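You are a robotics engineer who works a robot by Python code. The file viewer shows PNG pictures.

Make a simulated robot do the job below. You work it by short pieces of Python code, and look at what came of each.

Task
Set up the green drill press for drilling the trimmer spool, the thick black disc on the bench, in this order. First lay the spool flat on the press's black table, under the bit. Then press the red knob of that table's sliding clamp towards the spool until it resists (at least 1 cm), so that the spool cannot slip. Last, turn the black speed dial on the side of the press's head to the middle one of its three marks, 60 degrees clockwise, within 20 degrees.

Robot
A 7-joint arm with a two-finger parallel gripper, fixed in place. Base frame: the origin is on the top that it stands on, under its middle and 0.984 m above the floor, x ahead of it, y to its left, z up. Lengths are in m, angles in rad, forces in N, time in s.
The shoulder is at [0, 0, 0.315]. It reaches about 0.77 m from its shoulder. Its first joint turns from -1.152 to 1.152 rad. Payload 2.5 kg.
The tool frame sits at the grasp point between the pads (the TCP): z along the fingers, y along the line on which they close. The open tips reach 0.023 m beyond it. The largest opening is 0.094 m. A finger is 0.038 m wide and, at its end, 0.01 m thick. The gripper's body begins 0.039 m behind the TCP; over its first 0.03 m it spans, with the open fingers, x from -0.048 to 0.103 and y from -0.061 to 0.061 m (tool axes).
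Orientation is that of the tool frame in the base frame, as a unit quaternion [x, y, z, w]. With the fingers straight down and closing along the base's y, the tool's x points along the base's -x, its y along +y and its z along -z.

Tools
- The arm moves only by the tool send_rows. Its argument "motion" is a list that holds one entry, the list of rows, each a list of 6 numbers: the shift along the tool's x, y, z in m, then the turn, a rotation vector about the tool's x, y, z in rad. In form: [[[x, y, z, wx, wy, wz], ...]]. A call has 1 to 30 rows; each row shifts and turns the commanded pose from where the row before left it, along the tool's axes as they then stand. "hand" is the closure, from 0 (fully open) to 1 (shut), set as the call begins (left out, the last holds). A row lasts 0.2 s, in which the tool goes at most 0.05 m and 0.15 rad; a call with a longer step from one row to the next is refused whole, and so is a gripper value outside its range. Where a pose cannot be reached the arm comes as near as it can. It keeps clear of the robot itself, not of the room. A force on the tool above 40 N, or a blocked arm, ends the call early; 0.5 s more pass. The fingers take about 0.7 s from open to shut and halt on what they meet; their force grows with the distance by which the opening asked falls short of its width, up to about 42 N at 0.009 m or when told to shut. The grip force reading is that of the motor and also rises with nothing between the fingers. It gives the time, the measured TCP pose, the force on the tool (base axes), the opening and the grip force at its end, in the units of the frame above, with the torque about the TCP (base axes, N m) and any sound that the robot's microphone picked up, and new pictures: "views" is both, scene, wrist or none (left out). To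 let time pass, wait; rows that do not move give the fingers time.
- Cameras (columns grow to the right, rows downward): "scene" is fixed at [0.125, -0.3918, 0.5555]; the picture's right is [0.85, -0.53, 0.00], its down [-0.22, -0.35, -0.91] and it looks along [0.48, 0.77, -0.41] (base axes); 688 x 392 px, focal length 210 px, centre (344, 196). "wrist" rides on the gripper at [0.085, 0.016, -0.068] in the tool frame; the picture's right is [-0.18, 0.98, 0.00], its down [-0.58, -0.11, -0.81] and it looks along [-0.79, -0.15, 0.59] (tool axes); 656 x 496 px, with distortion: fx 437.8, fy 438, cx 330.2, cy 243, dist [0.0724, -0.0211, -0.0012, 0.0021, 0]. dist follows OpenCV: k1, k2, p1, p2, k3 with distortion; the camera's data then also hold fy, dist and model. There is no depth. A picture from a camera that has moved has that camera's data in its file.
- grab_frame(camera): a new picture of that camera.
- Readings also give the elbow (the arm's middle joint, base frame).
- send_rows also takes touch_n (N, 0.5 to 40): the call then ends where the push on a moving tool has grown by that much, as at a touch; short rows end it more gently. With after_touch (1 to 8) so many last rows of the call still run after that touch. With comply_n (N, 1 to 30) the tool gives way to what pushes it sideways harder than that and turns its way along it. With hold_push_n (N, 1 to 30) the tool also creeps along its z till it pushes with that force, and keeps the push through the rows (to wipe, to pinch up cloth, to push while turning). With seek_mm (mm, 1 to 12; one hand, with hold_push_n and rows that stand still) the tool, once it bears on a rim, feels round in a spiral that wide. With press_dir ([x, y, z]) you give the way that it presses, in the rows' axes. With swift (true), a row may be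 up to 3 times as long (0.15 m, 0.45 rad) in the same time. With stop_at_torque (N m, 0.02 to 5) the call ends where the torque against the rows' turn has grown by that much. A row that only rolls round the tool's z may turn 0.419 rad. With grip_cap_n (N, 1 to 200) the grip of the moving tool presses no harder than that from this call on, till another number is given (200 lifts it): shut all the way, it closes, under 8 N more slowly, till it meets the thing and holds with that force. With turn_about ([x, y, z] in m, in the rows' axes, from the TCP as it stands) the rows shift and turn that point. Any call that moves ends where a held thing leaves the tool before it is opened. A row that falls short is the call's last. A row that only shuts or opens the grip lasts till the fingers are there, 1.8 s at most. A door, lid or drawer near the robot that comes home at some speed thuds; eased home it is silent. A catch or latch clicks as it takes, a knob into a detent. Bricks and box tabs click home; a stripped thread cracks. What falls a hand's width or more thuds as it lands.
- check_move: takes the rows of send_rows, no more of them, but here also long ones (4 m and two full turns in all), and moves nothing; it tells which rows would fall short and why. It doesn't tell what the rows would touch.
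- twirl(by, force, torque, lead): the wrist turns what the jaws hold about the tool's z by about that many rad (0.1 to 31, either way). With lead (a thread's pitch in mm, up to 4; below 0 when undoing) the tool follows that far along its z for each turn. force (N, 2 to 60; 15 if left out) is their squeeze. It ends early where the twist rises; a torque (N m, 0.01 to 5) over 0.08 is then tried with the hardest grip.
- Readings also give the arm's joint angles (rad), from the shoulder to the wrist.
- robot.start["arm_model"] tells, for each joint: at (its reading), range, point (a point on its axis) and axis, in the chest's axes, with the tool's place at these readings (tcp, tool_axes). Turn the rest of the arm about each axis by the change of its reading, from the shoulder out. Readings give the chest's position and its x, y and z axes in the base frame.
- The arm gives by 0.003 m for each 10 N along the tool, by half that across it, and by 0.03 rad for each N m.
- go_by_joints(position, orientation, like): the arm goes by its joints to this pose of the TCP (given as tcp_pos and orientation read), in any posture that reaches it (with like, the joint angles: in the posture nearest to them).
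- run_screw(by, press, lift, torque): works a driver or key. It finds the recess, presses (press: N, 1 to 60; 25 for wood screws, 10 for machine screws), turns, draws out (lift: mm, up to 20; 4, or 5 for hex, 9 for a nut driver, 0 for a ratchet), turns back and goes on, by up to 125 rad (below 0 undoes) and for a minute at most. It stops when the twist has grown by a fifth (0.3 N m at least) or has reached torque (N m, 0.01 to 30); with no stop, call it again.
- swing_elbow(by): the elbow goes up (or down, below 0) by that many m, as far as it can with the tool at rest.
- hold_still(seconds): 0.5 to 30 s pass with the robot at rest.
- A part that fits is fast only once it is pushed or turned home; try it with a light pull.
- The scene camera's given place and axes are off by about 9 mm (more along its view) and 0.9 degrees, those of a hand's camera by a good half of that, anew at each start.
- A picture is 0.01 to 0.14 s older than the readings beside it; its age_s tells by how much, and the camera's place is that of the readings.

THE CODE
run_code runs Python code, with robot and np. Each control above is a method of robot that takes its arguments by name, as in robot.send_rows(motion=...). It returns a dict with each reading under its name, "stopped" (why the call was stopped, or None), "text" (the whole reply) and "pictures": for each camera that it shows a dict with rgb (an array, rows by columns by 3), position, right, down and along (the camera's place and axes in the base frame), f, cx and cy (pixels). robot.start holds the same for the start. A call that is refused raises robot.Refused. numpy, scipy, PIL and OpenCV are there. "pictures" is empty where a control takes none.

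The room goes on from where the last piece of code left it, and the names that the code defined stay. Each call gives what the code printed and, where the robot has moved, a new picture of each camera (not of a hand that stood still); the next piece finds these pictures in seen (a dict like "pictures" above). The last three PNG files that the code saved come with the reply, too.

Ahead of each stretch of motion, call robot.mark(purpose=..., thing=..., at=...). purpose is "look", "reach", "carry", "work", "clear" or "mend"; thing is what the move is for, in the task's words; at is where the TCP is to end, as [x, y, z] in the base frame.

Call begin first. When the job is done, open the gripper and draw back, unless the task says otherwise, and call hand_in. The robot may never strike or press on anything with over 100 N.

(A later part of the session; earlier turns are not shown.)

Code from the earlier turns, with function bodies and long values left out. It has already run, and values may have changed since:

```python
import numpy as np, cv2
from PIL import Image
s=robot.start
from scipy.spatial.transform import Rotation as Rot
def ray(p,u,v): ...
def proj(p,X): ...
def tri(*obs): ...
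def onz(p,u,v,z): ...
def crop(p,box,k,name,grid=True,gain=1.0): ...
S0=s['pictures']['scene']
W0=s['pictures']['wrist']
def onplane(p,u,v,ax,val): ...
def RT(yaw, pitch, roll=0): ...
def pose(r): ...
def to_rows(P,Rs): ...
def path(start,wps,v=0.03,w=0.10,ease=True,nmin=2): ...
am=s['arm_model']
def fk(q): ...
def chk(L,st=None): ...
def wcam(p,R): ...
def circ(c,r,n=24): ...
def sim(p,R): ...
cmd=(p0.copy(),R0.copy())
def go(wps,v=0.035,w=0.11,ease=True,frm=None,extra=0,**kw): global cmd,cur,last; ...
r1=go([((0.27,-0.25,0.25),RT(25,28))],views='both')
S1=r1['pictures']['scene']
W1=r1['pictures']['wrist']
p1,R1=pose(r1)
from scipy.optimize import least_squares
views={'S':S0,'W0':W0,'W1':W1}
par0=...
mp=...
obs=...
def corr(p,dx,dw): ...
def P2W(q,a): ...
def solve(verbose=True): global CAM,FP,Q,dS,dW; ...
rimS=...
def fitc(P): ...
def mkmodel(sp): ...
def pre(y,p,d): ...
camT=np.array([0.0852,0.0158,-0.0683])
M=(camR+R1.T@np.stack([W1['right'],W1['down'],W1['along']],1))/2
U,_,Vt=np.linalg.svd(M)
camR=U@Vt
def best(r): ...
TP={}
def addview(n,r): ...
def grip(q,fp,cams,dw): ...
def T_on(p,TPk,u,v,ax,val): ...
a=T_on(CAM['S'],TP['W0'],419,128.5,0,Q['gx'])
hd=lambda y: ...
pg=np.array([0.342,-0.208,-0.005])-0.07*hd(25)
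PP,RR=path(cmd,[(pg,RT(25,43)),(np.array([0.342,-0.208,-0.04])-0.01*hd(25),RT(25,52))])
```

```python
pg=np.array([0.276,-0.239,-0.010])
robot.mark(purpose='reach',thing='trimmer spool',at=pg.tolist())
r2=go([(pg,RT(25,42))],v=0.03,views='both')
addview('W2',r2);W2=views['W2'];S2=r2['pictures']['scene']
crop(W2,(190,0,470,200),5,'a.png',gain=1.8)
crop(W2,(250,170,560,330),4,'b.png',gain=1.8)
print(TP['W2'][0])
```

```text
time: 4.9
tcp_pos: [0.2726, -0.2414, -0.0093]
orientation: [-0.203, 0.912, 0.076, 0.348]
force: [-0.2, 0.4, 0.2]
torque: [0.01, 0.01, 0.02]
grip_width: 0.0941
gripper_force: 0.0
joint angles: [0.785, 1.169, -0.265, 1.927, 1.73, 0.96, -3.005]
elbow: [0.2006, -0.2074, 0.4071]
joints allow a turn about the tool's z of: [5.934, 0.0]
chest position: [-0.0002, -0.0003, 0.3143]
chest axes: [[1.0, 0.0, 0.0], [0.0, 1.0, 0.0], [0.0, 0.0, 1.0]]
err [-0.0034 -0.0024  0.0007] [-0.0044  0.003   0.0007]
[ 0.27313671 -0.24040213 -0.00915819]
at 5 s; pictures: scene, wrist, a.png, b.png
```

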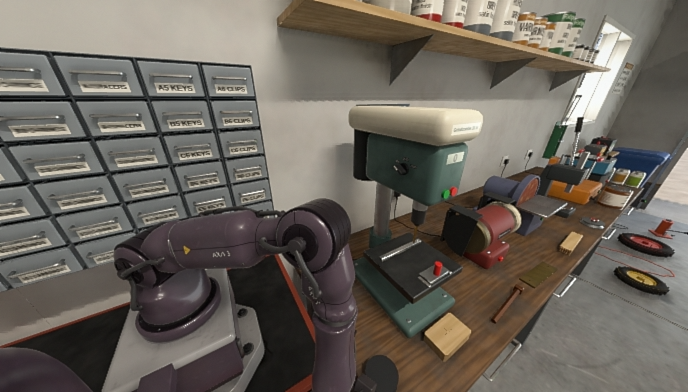

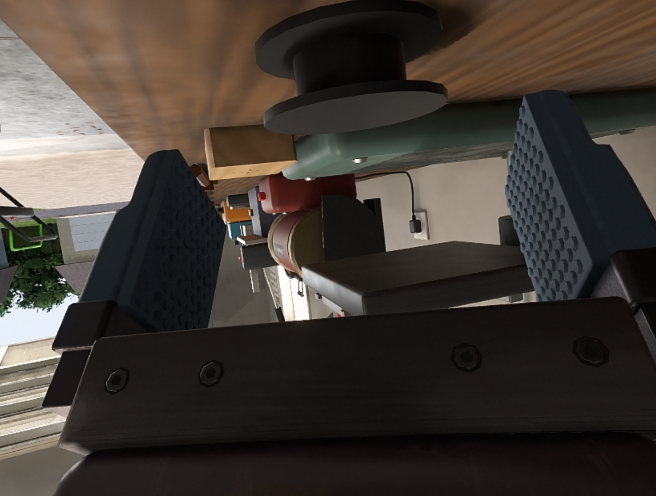

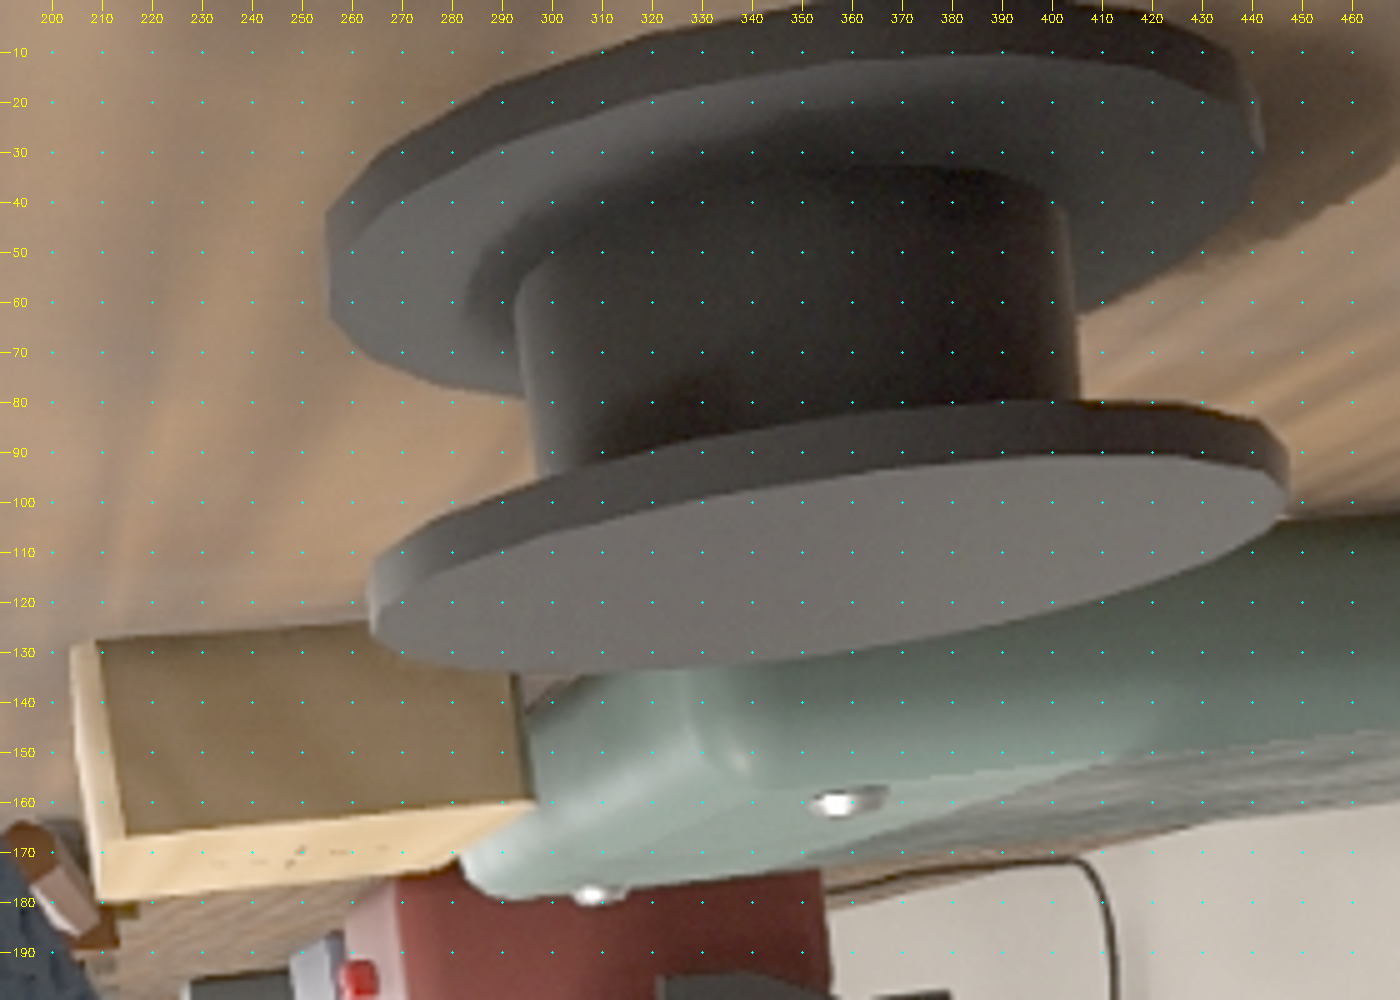

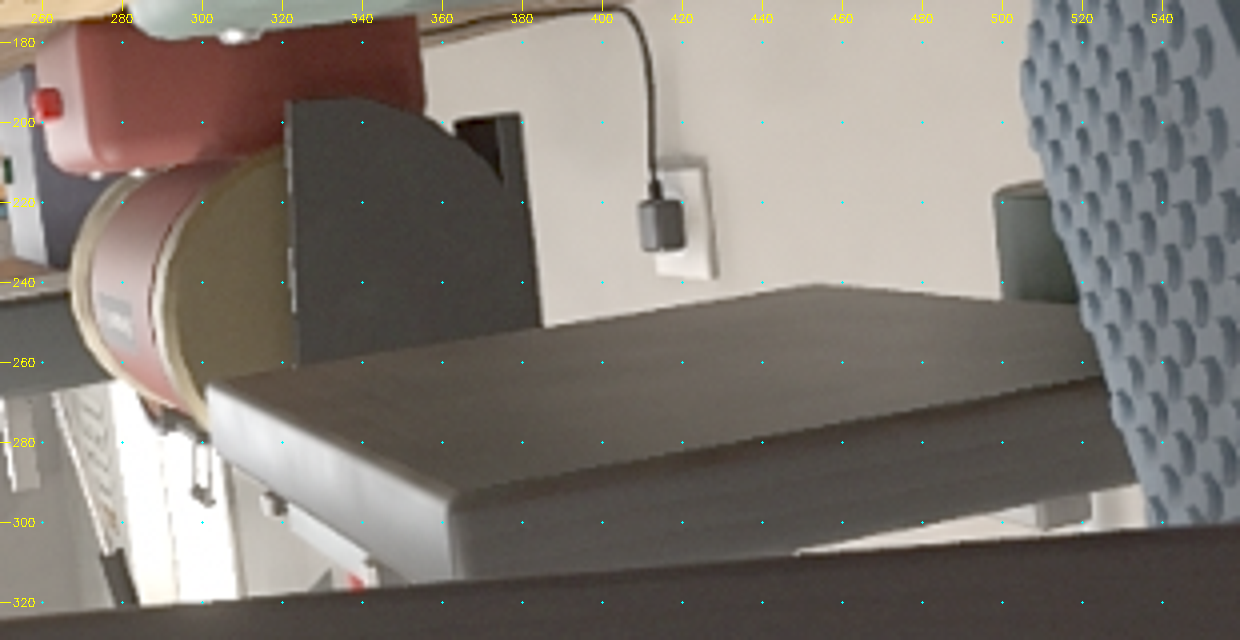

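```python
mp.update({'tabFRb':lambda q:(q['hw'],q['yf'],-q['th']),'tabBRb':lambda q:(q['hw'],q['yb'],-q['th'])})
obs['W2']={'tabFLb':(362.5,294.5),'tabFRb':(301,265.3),'tabBRb':(454,240.3),'screw1':(359.3,160),'screw2':(309.5,178.3),'cross':(248.8,171),'gbtn':(260.5,195.3),'gscrew':(284.5,212.5),'fLft':(510,301.5),'fLbt':(522,299.7)}
par0.update(spx=.342,spy=-.208,spz=-.05,spr=.04,spt=.004,sph=.033)
rimT=[(290,104.8),(320,99),(350,94.5),(380,91.3),(410,90.3),(435,92),(447.7,98),(440,106.3),(420,114),(400,119.7),(370,126.7),(340,132),(310,134),(285,133.7),(270,131),(263.5,125),(270,114.5)]
rimT[0]=(290,106.6)
rimT2=[(280,100.5),(310,90.7),(340,84.7),(370,80.8),(400,79.6),(425,80.3)]
rimB=[(270,41.5),(290,30),(320,19.3),(350,13),(390,10.5),(420,13.5),(420,56.5),(270,73.5),(285,77.6),(255.3,58),(442.5,29)]
rimB2=[(270,29),(290,17.5),(320,6.3),(340,2),(410,1.2),(430,7)]
def cdist(cam,c,r,pts):
    C=proj(cam,circ(c,r,181));pts=np.array(pts,float);out=[]
    for p in pts:
        i=np.argmin(((C[:-1]+C[1:])/2-p).__pow__(2).sum(1));t=C[i+1]-C[i];t/=np.linalg.norm(t);out.append(t[0]*(p-C[i])[1]-t[1]*(p-C[i])[0])
    return np.array(out)
def spool(q,fp,cams,dw):
    c=lambda d:(q['spx'],q['spy'],q['spz']-d);r=q['spr']
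    return np.r_[cdist(cams['S'],c(0),r,rimS)/.5,cdist(cams['W2'],c(0),r,rimT),cdist(cams['W2'],c(q['spt']),r,rimT2),cdist(cams['W2'],c(q['sph']-q['spt']),r,rimB),cdist(cams['W2'],c(q['sph']),r,rimB2)]
extra_res=[grip,spool]
solve()
```

```text
S rms 0.38 {}
W0 rms 0.35 {}
W1 rms 0.55 {'tabBL': (0.2, 2.3), 'fLfb': (-0.8, -1.7), 'fRfb': (0.1, -1.4)}
W2 rms 0.31 {}
grip 0.51
spool 0.74
{'bx': (0.5815, 0.0017), 'by': (-0.0598, 0.0016), 'zt': (0.0807, 0.0013), 'psi': (0.0003, 0.0034), 'hw': (0.1088, 0.0006), 'yf': (-0.1082, 0.0007), 'yb': (0.1086, 0.0009), 'th': (0.0231, 0.0005), 'fy': (0.0363, 0.0007), 'fw': (0.0129, 0.0005), 'fh': (0.0116, 0.0005), 'fl': (0.09, 0.0006), 'jy': (-0.0646, 0.0007), 'jb': (-0.1037, 0.0008), 'jw': (0.0401, 0.0005), 'jh': (0.0115, 0.0005), 'ky': (-0.0916, 0.0008), 'kh': (0.0502, 0.0008), 'bt': (0.0609, 0.0009), 'bc': (0.1257, 0.0009), 'rw': (0.0463, 0.0007), 'rh': (0.0075, 0.0006), 'ry': (-0.1084, 0.0008), 'sx': (0.0853, 0.0007), 'sy': (-0.0902, 0.0008), 'sz': (-0.128, 0.0007), 'fs': (0.0751, 0.0007), 'gx': (0.0259, 0.0006), 'gz': (-0.0483, 0.0011), 'g1': (0.0215, 0.0003), 'g2': (0.0391, 0.0005), 'fx': (0.018, 0.0004), 'fz': (0.0224, 0.0009), 'fyy': (0.0475, 0.0004), 'fz2': (-0.0291, 0.0011), 'spx': (0.3444, 0.0015), 'spy': (-0.2078, 0.001), 'spz': (-0.0533, 0.0013), 'spr': (0.04, 0.0003), 'spt': (0.0037, 0.0001), 'sph': (0.0301, 0.0003)}
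{'cross': array([ 0.5708, -0.2304, -0.0536]), 'gbtn': array([ 1.0195, -0.1615, -0.0445]), 'gscrew': array([ 0.9622, -0.1308, -0.0072])}
[-0.0006  0.0107 -0.0048 -0.0108 -0.0048 -0.0046] [-0.0042 -0.0005 -0.0118 -0.0063 -0.0089  0.0002]
at 5 s; pictures: none, as the robot has not moved
```

```python
lo=np.array(am['range'])[:,0];hi=np.array(am['range'])[:,1]
def ik(p,R,q0):
    q0=np.clip(q0,lo+1e-3,hi-1e-3)
    def f(q):
        P,Rm=fk(q);return np.r_[(P[-1]-p)*100,Rot.from_matrix(Rm@R.T).as_rotvec()*30,(q-q0)*.1]
    o=least_squares(f,q0,bounds=(lo,hi));return o.x.round(3),np.abs(o.fun[:6]).max().round(3),fk(o.x)[0][[3,5]].round(3)
print('cabinet',onz(CAM['S'],333,366,0),onz(CAM['S'],300,390,0))
sp=np.array([Q['spx'],Q['spy'],Q['spz']-Q['sph']])
for y in (25,20,15,10):
    R=RT(y,52);g=sp+[0,0,.043]-0.007*hd(y)
    print(y,g.round(4),ik(g,R,r2['joint angles']),'cam',(g+R@[.096,.036,-.064]).round(3),chk([(g,R)],best(r2)))
crop(S0,(280,340,370,392),12,'a.png',gain=1.8)
```

```text
cabinet [ 0.2404 -0.1576  0.    ] [ 0.1614 -0.1596  0.    ]
25 [ 0.3381 -0.2108 -0.0405] (array([ 0.693,  1.341, -0.21 ,  1.757,  1.893,  1.082, -3.002]), np.float64(0.0), array([[ 0.226, -0.195,  0.357],
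       [ 0.216, -0.268,  0.065]])) cam [ 0.224 -0.224 -0.077] every row is in reach
20 [ 0.3378 -0.2102 -0.0405] (array([ 0.633,  1.346, -0.254,  1.801,  2.028,  1.125, -3.002]), np.float64(0.0), array([[ 0.237, -0.182,  0.356],
       [ 0.211, -0.256,  0.065]])) cam [ 0.223 -0.214 -0.077] every row is in reach
15 [ 0.3377 -0.2096 -0.0405] (array([ 0.594,  1.347, -0.271,  1.843,  2.147,  1.147, -3.002]), np.float64(0.001), array([[ 0.243, -0.173,  0.355],
       [ 0.207, -0.245,  0.065]])) cam [ 0.223 -0.203 -0.077] every row is in reach
10 [ 0.3375 -0.209  -0.0405] (array([ 0.564,  1.347, -0.274,  1.881,  2.258,  1.159, -3.002]), np.float64(0.001), array([[ 0.248, -0.166,  0.355],
       [ 0.205, -0.232,  0.065]])) cam [ 0.223 -0.193 -0.077] every row is in reach
at 5 s; pictures: scene, wrist, a.png
```

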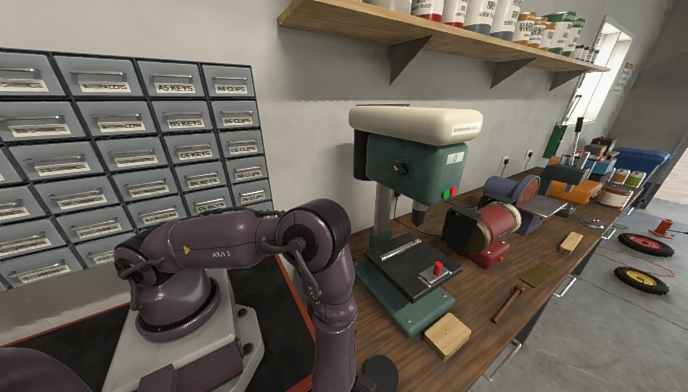

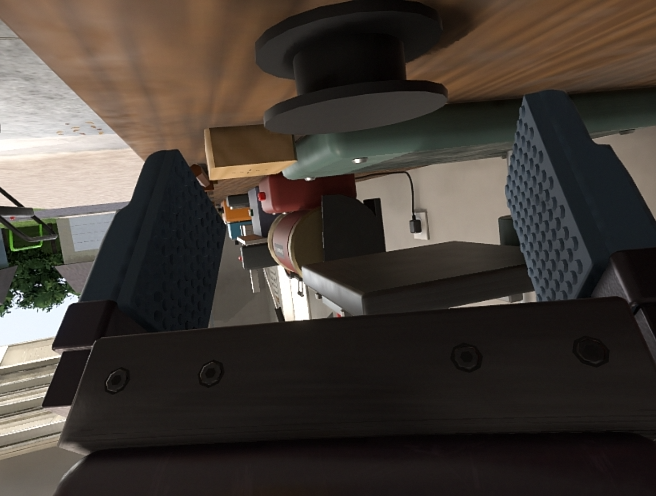

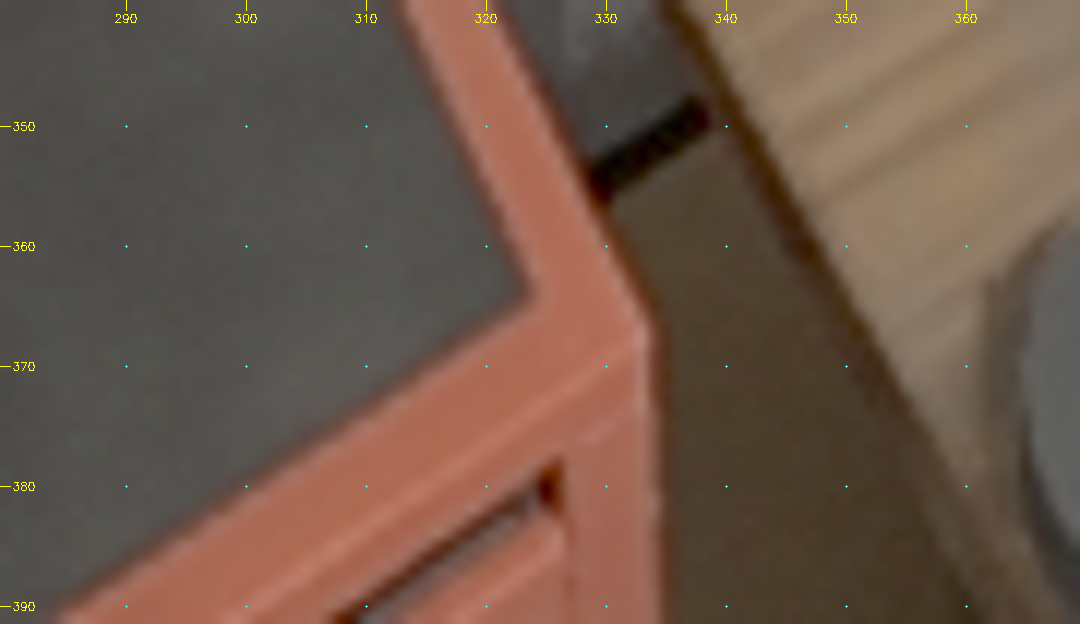

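```python
g=sp+[0,0,.043]-0.007*hd(25)
robot.mark(purpose='reach',thing='trimmer spool',at=g.round(4).tolist())
r3=go([(g,RT(25,52))],v=0.012,w=0.04,frm=best(r2),views='both')
addview('W3',r3);W3=views['W3']
def wc_(n): return corr(views[n],dW[:3],dW[3:])
def overlay(cam,ms,gain=1.7):
    im=(255*(cam['rgb']/255.)**(1/gain)).astype(np.uint8);im=cv2.resize(im,None,fx=2,fy=2,interpolation=cv2.INTER_CUBIC)
    for m in ms: cv2.polylines(im,[np.clip((proj(cam,m)*2+.5)*8,-30000,30000).astype(np.int32)],False,(255,255,0),1,cv2.LINE_AA,3)
    return Image.fromarray(im)
p3,R3=TP['W3'];top=sp+[0,0,.03]
overlay(wc_('W3'),[circ(top,.04,60),circ(sp,.04,60),np.array([top-[0,0,.002]-R3[:,1]*.047,top-[0,0,.002]+R3[:,1]*.047])]).save('a.png')
print(p3,R3.T@(top-[0,0,.002]-p3))
```

```text
time: 7.1
tcp_pos: [0.34, -0.2094, -0.0389]
orientation: [-0.196, 0.878, 0.097, 0.425]
force: [1.5, 0.2, 0.0]
torque: [0.0, 0.02, -0.01]
grip_width: 0.0941
gripper_force: 0.0
joint angles: [0.712, 1.332, -0.182, 1.758, 1.876, 1.049, -3.002]
elbow: [0.2196, -0.1984, 0.359]
joints allow a turn about the tool's z of: [6.109, 0.0]
chest position: [-0.0002, -0.0003, 0.3143]
chest axes: [[1.0, 0.0, 0.0], [0.0, 1.0, 0.0], [0.0, 0.0, 1.0]]
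err [0.0019 0.0014 0.0016] [0.0012 0.0062 0.0048]
[ 0.33982657 -0.21004255 -0.03989423] [9.05042537e-03 1.45892837e-05 1.36533870e-02]
at 7 s; pictures: scene, wrist, a.png
```

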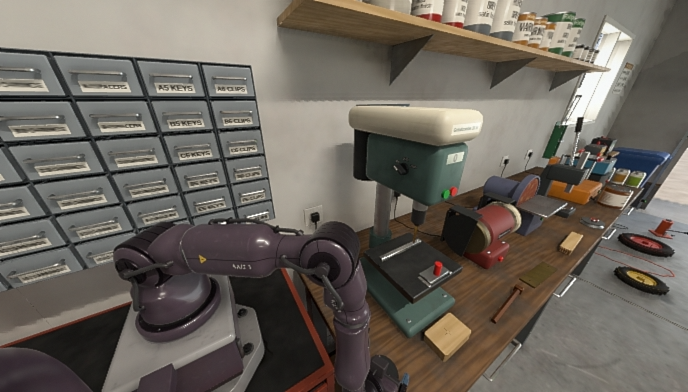

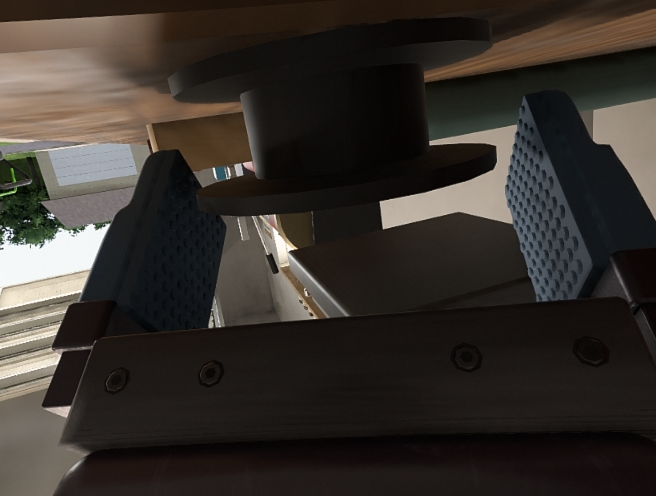

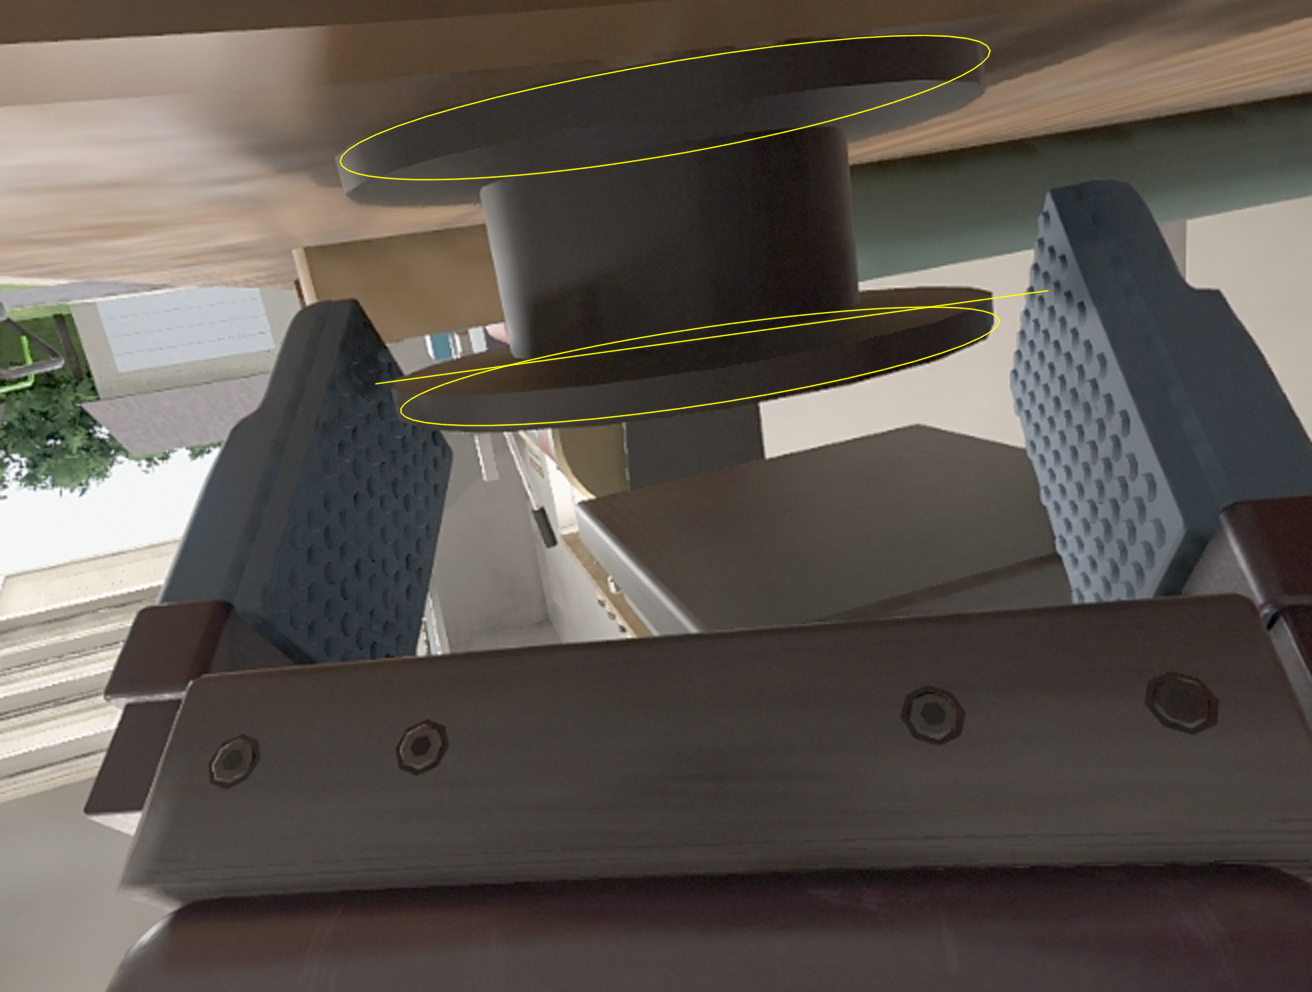

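```python
robot.mark(purpose='reach',thing='trimmer spool',at=p3.round(4).tolist())
r4=robot.send_rows(motion=[[[0.]*6]],hand=1.0,grip_cap_n=25,views='wrist');print(r4['text']);last=r4
addview('W4',r4);p4,R4=TP['W4']
overlay(wc_('W4'),[circ(top,.04,60),circ(sp,.04,60)]).save('a.png')
```

```text
time: 8.2
tcp_pos: [0.3401, -0.2093, -0.039]
orientation: [-0.196, 0.878, 0.097, 0.425]
force: [1.0, -0.5, 0.2]
mean force: [0.02, 0.2, -0.11]
torque: [-0.01, -0.01, 0.03]
grip_width: 0.0779
gripper_force: 23.8
joint angles: [0.712, 1.332, -0.18, 1.756, 1.876, 1.049, -3.004]
elbow: [0.2196, -0.1984, 0.359]
joints allow a turn about the tool's z of: [6.109, 0.0]
chest position: [-0.0002, -0.0003, 0.3143]
chest axes: [[1.0, 0.0, 0.0], [0.0, 1.0, 0.0], [0.0, 0.0, 1.0]]
at 8 s; pictures: scene, wrist, a.png
```

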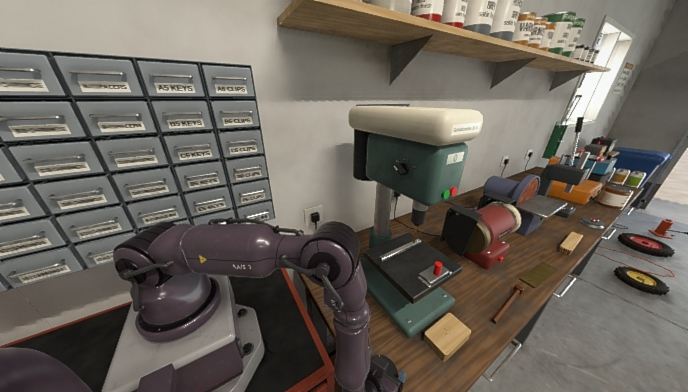

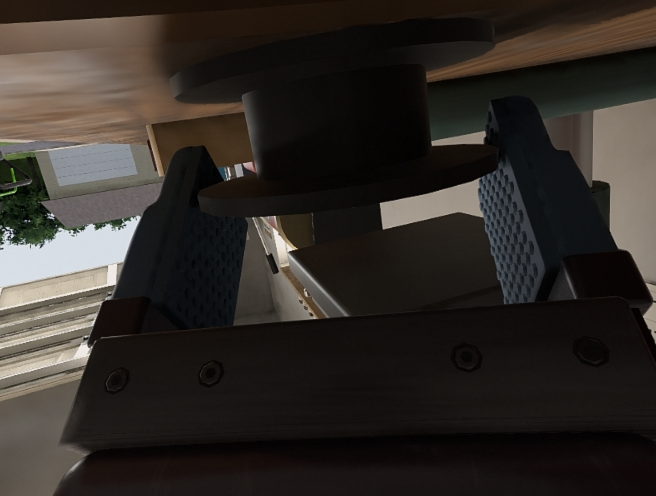

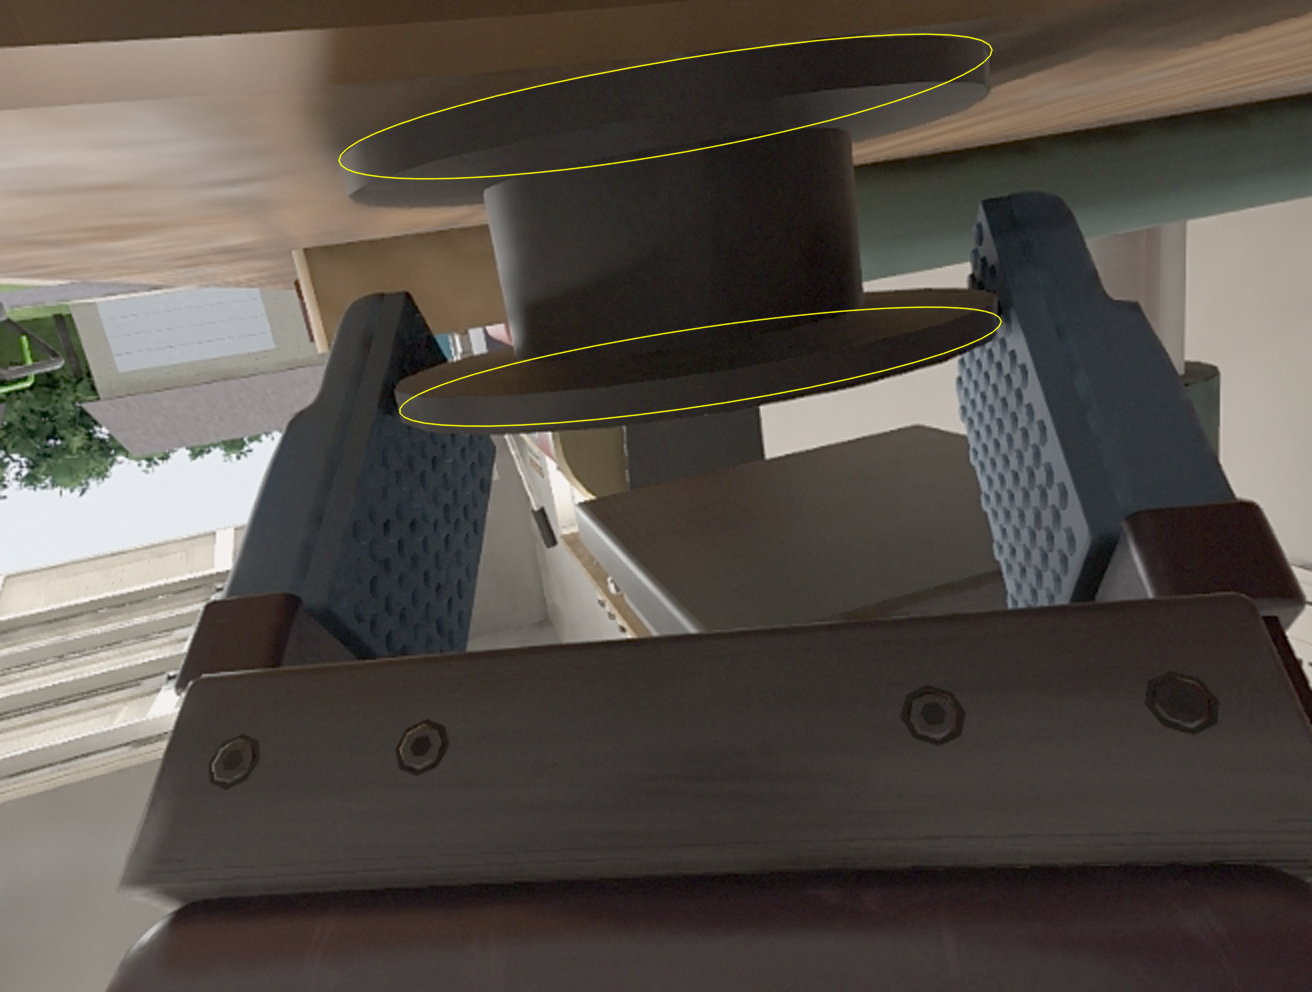

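```python
pg4=(p3+p4)/2;Rg=Rot.from_matrix([R3,R4]).mean().as_matrix()
spT=Rg.T@(sp+[0,0,.0003]-pg4)   # spool bottom centre in the tool frame
Rz=lambda d:Rot.from_euler('z',d,degrees=True).as_matrix()
yawg=np.degrees(np.arctan2(-Rg[0,1],Rg[1,1]));print(yawg,spT)
Rp=Rz(-yawg)@Rg
wps=[((0.342,-0.208,0.02),Rg),((0.36,-0.165,0.11),Rz(-9)@Rg),((0.41,-0.095,0.146),Rz(-20)@Rg),((0.485,-0.068,0.143),Rp)]
PP,RR=path((pg4,Rg),wps,0.025,0.1)
t=robot.check_move(motion=[to_rows(PP,RR)])['text'];print(t)
if t.startswith('every'):
    robot.mark(purpose='carry',thing='trimmer spool',at=[0.485,-0.068,0.143])
    r5=go(wps,v=0.025,w=0.1,frm=(pg4,Rg),views='both')
    addview('W5',r5);p5,R5=TP['W5'];c5=p5+R5@spT
    g_=lambda *n:np.array([P2W(Q,mp[k](Q)) for k in n])
    def pm(): return [g_('tabFL','tabFR','tabBR','tabBL'),g_('fLfb','fLft','fRft','fRfb','fLfb'),g_('bit','bitc'),g_('jLf','jRf','jRb','jLb','jLf'),circ(g_('knob')[0],.009)]
    overlay(wc_('W5'),[circ(c5+[0,0,.03],.04,60),circ(c5,.04,60)]+pm()).save('a.png')
```

```text
25.16729745782129 [ 3.09507743e-02 -3.52365681e-05  3.06483224e-02]
every row is in reach
time: 12.1
tcp_pos: [0.4834, -0.0685, 0.1428]
orientation: [0.002, 0.899, 0.001, 0.438]
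force: [-0.1, -0.2, -0.5]
torque: [-0.03, 0.0, -0.01]
grip_width: 0.0779
gripper_force: 22.9
joint angles: [-0.213, 0.808, -0.478, 2.037, 2.634, 0.667, -2.527]
elbow: [0.229, 0.0368, 0.5052]
joints allow a turn about the tool's z of: [5.934, -1.92]
chest position: [-0.0002, -0.0003, 0.3143]
chest axes: [[1.0, 0.0, 0.0], [0.0, 1.0, 0.0], [0.0, 0.0, 1.0]]
err [-0.0016 -0.0005 -0.0002] [ 0.0003 -0.0043 -0.0027]
at 12 s; pictures: scene, wrist, a.png
```

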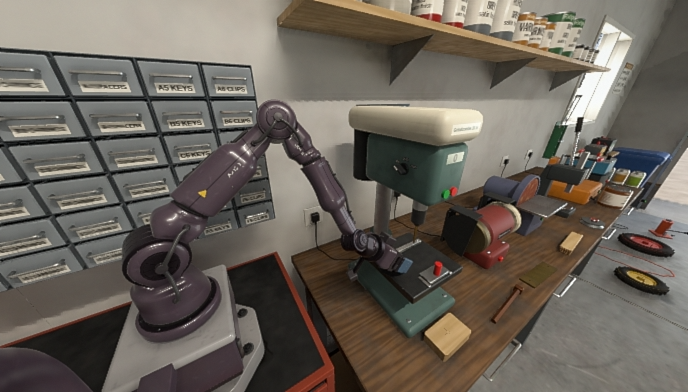

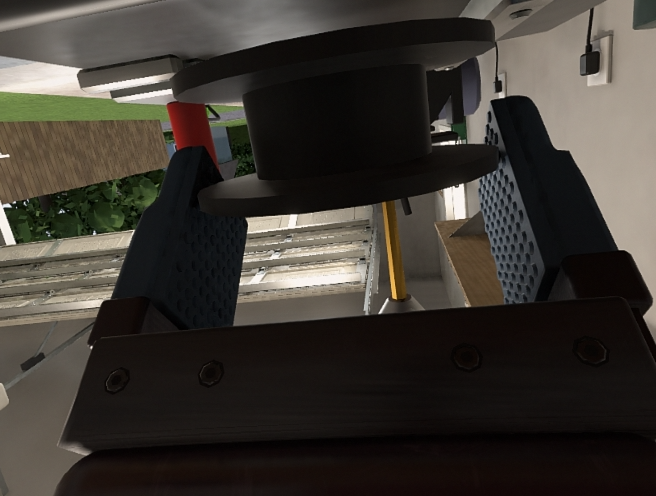

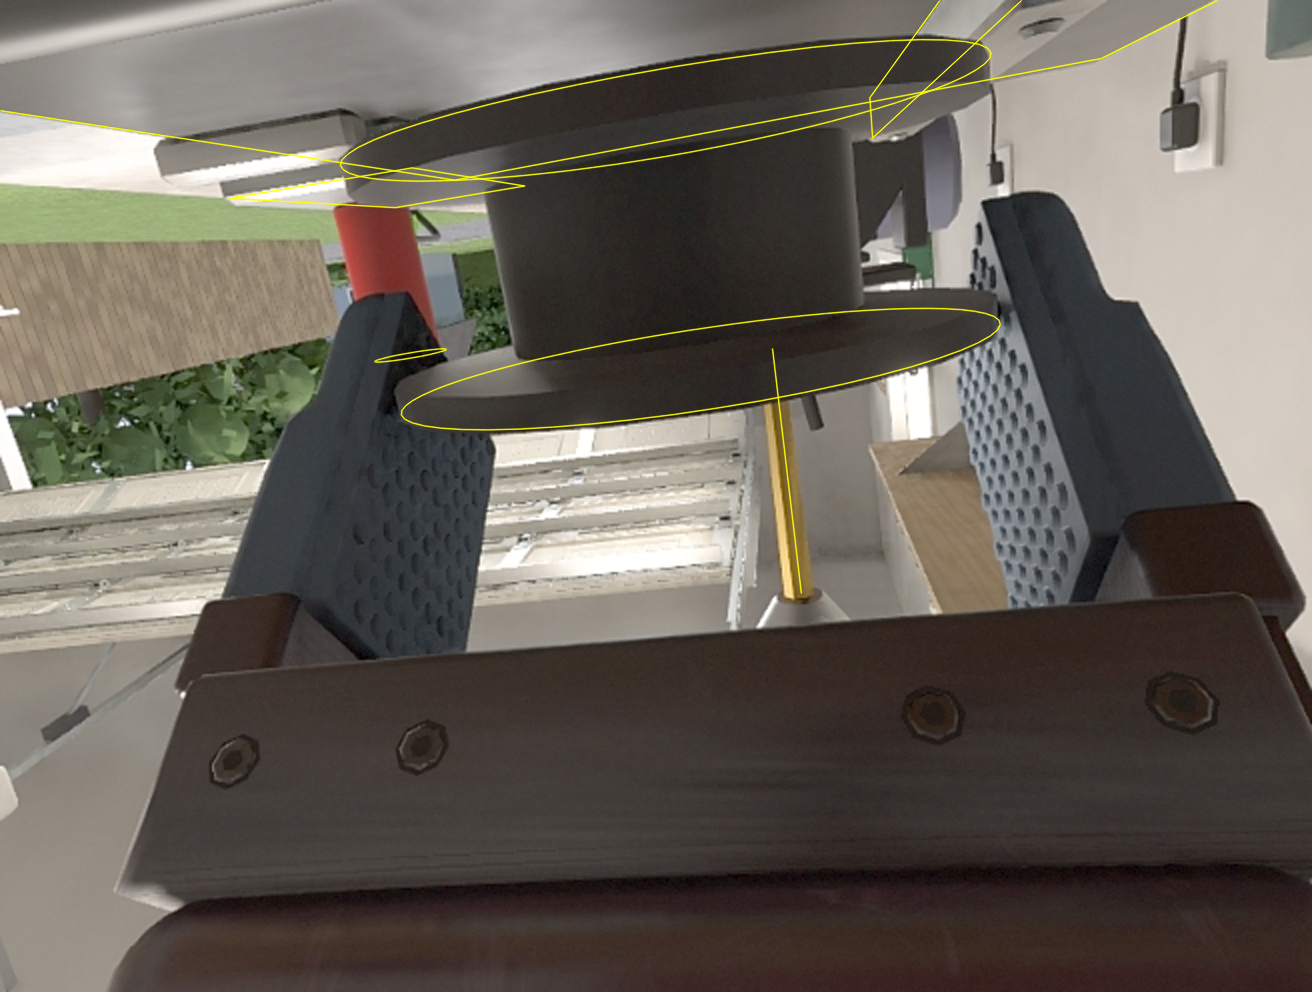

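```python
mp['bitc2']=lambda q:(0,0,q['bc']+.001)
obs['W5']={'bitc':(400,299),'fsL':(520.5,14),'fsR':(448,68.5),'jLb':(113,99),'rail1':(81,87)}
solve()
p5,R5=TP['W5'];print(p5,p5+R5@spT)
print(CAM['W5']['position']-wc_('W5')['position'])
crop(r5['pictures']['scene'],(330,200,480,320),8,'a.png',gain=1.7)
```

```text
S rms 0.38 {}
W0 rms 0.46 {'rail1': (-0.5, -1.5)}
W1 rms 0.64 {'tabBL': (0.2, 2.1), 'fLfb': (-0.8, -1.8), 'fRfb': (-0.1, -1.3), 'rail1': (0.0, -1.7)}
W2 rms 0.31 {}
W5 rms 0.48 {}
grip 0.52
spool 0.75
{'bx': (0.5805, 0.0014), 'by': (-0.0595, 0.001), 'zt': (0.0808, 0.0011), 'psi': (0.0012, 0.0027), 'hw': (0.1086, 0.0005), 'yf': (-0.1084, 0.0006), 'yb': (0.1079, 0.0008), 'th': (0.023, 0.0005), 'fy': (0.0357, 0.0005), 'fw': (0.0127, 0.0005), 'fh': (0.012, 0.0005), 'fl': (0.0901, 0.0005), 'jy': (-0.0648, 0.0006), 'jb': (-0.1034, 0.0006), 'jw': (0.0396, 0.0005), 'jh': (0.0113, 0.0005), 'ky': (-0.0919, 0.0007), 'kh': (0.05, 0.0007), 'bt': (0.0607, 0.0009), 'bc': (0.1257, 0.0007), 'rw': (0.0476, 0.0006), 'rh': (0.0065, 0.0005), 'ry': (-0.1091, 0.0006), 'sx': (0.0851, 0.0007), 'sy': (-0.0905, 0.0006), 'sz': (-0.1277, 0.0007), 'fs': (0.0752, 0.0006), 'gx': (0.0258, 0.0006), 'gz': (-0.0479, 0.001), 'g1': (0.0215, 0.0003), 'g2': (0.0391, 0.0004), 'fx': (0.0179, 0.0004), 'fz': (0.0227, 0.0009), 'fyy': (0.0474, 0.0004), 'fz2': (-0.0288, 0.001), 'spx': (0.3439, 0.0014), 'spy': (-0.208, 0.0008), 'spz': (-0.0528, 0.0012), 'spr': (0.0399, 0.0003), 'spt': (0.0037, 0.0001), 'sph': (0.03, 0.0003)}
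{'cross': array([ 0.5698, -0.2303, -0.053 ]), 'gbtn': array([ 1.0171, -0.1612, -0.0439]), 'gscrew': array([ 0.96  , -0.1307, -0.0067])}
[-0.0004  0.0109 -0.0044 -0.0113 -0.0056 -0.0045] [-0.0043 -0.0007 -0.0114 -0.006  -0.008  -0.0001]
[ 0.48262654 -0.06922075  0.14239805] [ 0.48768398 -0.06911304  0.0991351 ]
[ 0.00064099  0.00035556 -0.000164  ]
at 12 s; pictures: a.png
```

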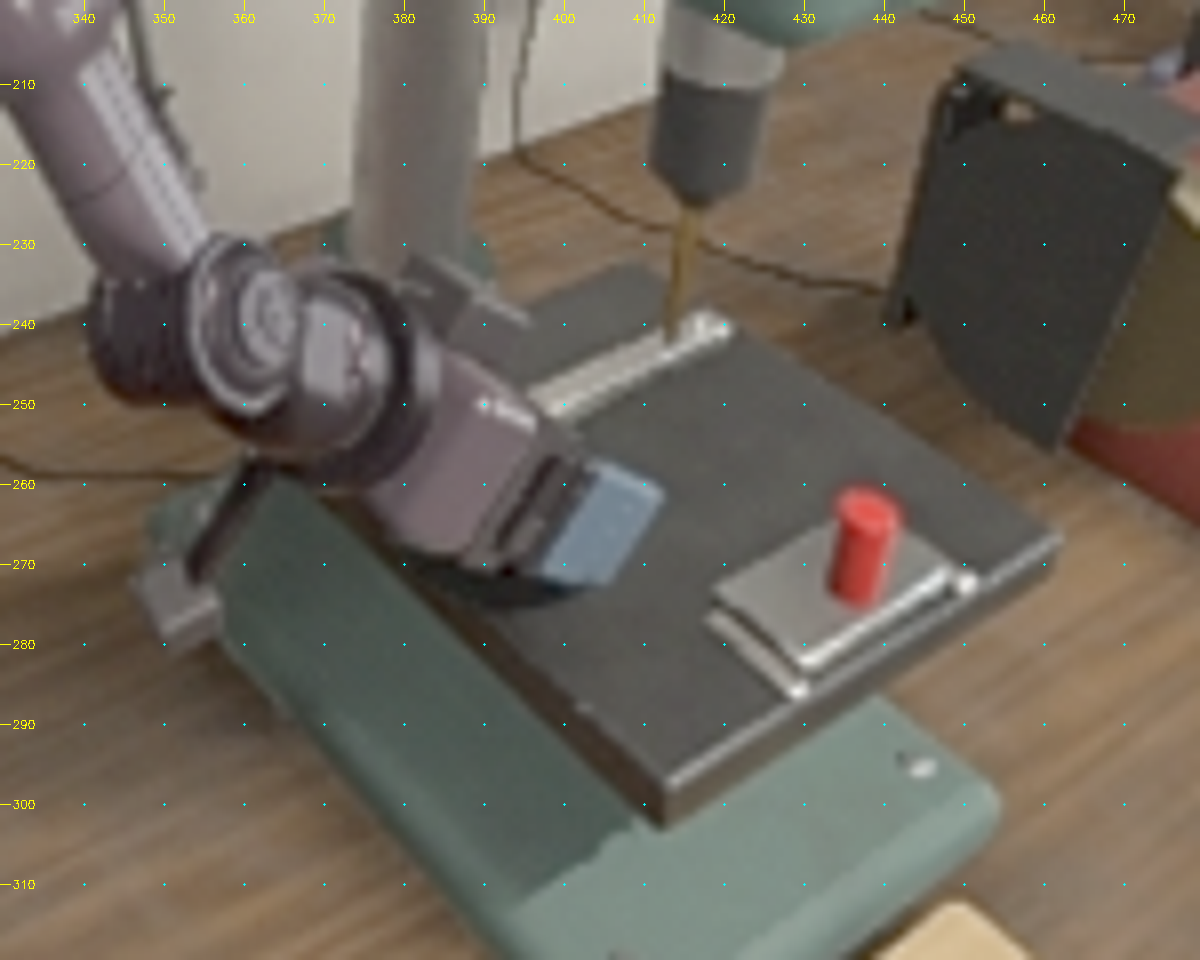

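```python
for uv in [(396,240),(381.5,231.5),(393,249)]:
    print(uv,[T_on(CAM['S'],TP['W5'],*uv,1,y) for y in(-0.02,0,0.02)],T_on(CAM['S'],TP['W5'],*uv,0,-0.048))
bitW=P2W(Q,(0,0,0))
def onbit(cam,u,v):
    o,d=ray(cam,u,v);n=bitW-o;n[2]=0;n/=np.linalg.norm(n);X=o+d*((bitW-o)@n)/(d@n);return np.linalg.norm((X-bitW)[:2]).round(4),(X[2]-bitW[2]).round(4)
print([onbit(CAM['W1'],*a) for a in [(432,240),(442,252),(448,254),(453,294)]],[onbit(CAM['W5'],*a) for a in [(391,299),(388,300),(378,314)]])
crop(S1,(330,260,440,392),8,'a.png',gain=1.7)
```

```text
(396, 240) [array([-0.0484, -0.02  , -0.0554]), array([-0.0453,  0.    , -0.0244]), array([-0.0421,  0.02  ,  0.0066])] [-0.048  -0.0174 -0.0514]
(381.5, 231.5) [array([-0.0513, -0.02  , -0.1256]), array([-0.0483,  0.    , -0.0992]), array([-0.0453,  0.02  , -0.0727])] [-0.048   0.0021 -0.0964]
(393, 249) [array([-0.0235, -0.02  , -0.0446]), array([-0.0187,  0.    , -0.0129]), array([-0.0139,  0.02  ,  0.0188])] [-0.048  -0.123  -0.2079]
[(np.float64(0.0056), np.float64(0.1253)), (np.float64(0.0142), np.float64(0.1394)), (np.float64(0.0201), np.float64(0.1422)), (np.float64(0.0197), np.float64(0.1846))] [(np.float64(0.0044), np.float64(0.1253)), (np.float64(0.006), np.float64(0.1257)), (np.float64(0.0122), np.float64(0.1331))]
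at 12 s; pictures: a.png
```

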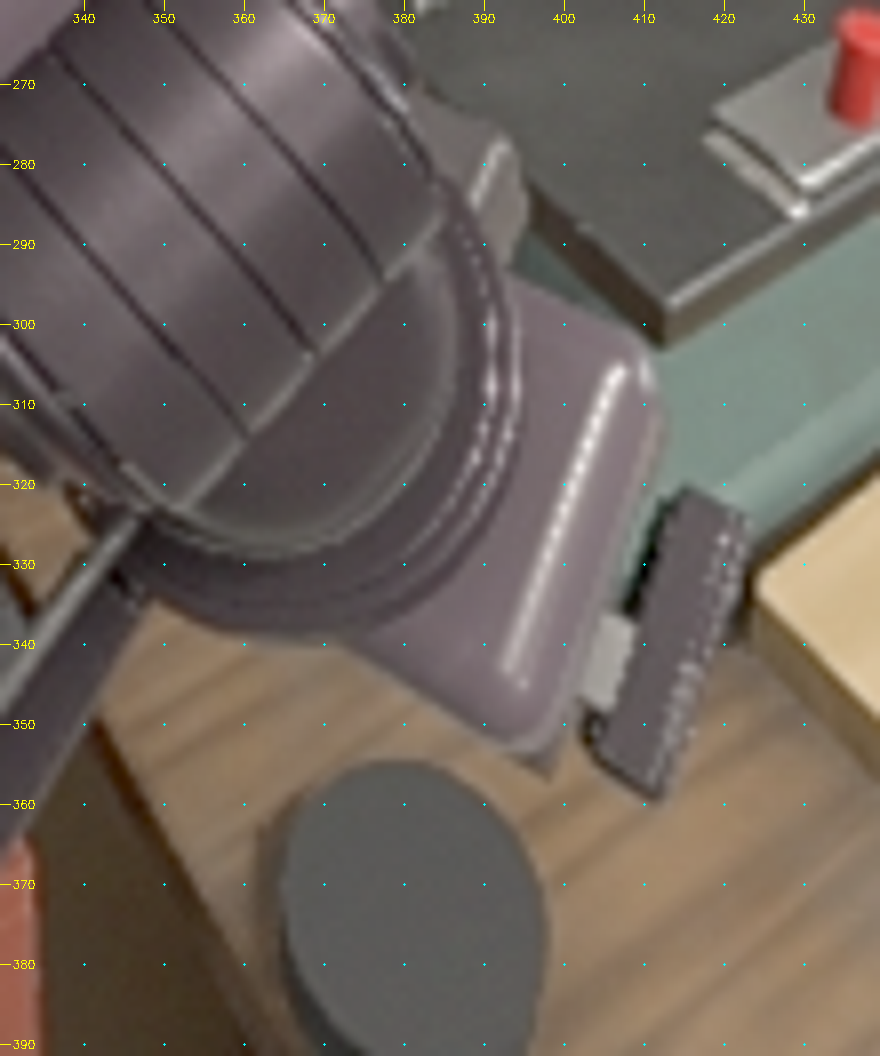

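```python
tgt=P2W(Q,(-0.0005,-0.0080,0))-Rp@spT
robot.mark(purpose='carry',thing='trimmer spool',at=tgt.round(4).tolist())
r6=go([(tgt+[-0.03,0,0.013],Rp),(tgt+[0,0,0.006],Rp)],v=0.014,frm=TP['W5'],views='wrist')
addview('W6',r6);p6,R6=TP['W6'];print('spool rel bit',p6+R6@spT-bitW)
if not r6['stopped'] and np.linalg.norm(r6['force'])<3 and abs((p6-tgt)[1])<0.003:
    r7=go([(tgt+[0,0,-0.002],Rp)],v=0.0012,ease=False,frm=(p6,R6),touch_n=3,views='both')
    addview('W7',r7);p7,R7=TP['W7'];c7=p7+R7@spT;print('spool rel bit',c7-bitW)
    overlay(wc_('W7'),[circ(c7+[0,0,.03],.04,60),circ(c7,.04,60)]+pm()[1:]).save('a.png')
    crop(r7['pictures']['scene'],(340,190,480,310),8,'b.png',gain=1.7)
```

```text
time: 14.2
tcp_pos: [0.5767, -0.0664, 0.1287]
orientation: [0.001, 0.899, 0.002, 0.437]
force: [0.1, -0.3, 0.2]
torque: [-0.02, 0.02, -0.01]
grip_width: 0.0779
gripper_force: 22.3
joint angles: [-0.133, 0.986, -0.389, 1.614, 2.498, 0.454, -2.337]
elbow: [0.2606, 0.0239, 0.4604]
joints allow a turn about the tool's z of: [5.934, -2.094]
chest position: [-0.0002, -0.0003, 0.3143]
chest axes: [[1.0, 0.0, 0.0], [0.0, 1.0, 0.0], [0.0, 0.0, 1.0]]
err [ 0.0015  0.0012 -0.0014] [ 0.0012 -0.0025 -0.0001]
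spool rel bit [ 0.00169721 -0.00640034  0.00474001]
time: 16.1
tcp_pos: [0.5755, -0.0689, 0.1264]
orientation: [0.001, 0.899, 0.001, 0.437]
force: [-0.6, 0.6, 1.3]
torque: [0.03, 0.04, 0.03]
grip_width: 0.0779
gripper_force: 22.5
joint angles: [-0.117, 0.99, -0.372, 1.62, 2.515, 0.457, -2.372]
elbow: [0.2636, 0.0208, 0.456]
joints allow a turn about the tool's z of: [5.934, -2.094]
chest position: [-0.0002, -0.0003, 0.3143]
chest axes: [[1.0, 0.0, 0.0], [0.0, 1.0, 0.0], [0.0, 0.0, 1.0]]
stopped in row 6: the force on the tool changed by as much as was asked; the commanded pose now lies on the row's line, as far along as the tool got
err [ 0.0003 -0.0013  0.0043] [-0.0006 -0.0025 -0.0009]
spool rel bit [-0.00063906 -0.00933826  0.00102729]
at 16 s; pictures: scene, wrist, a.png, b.png
```

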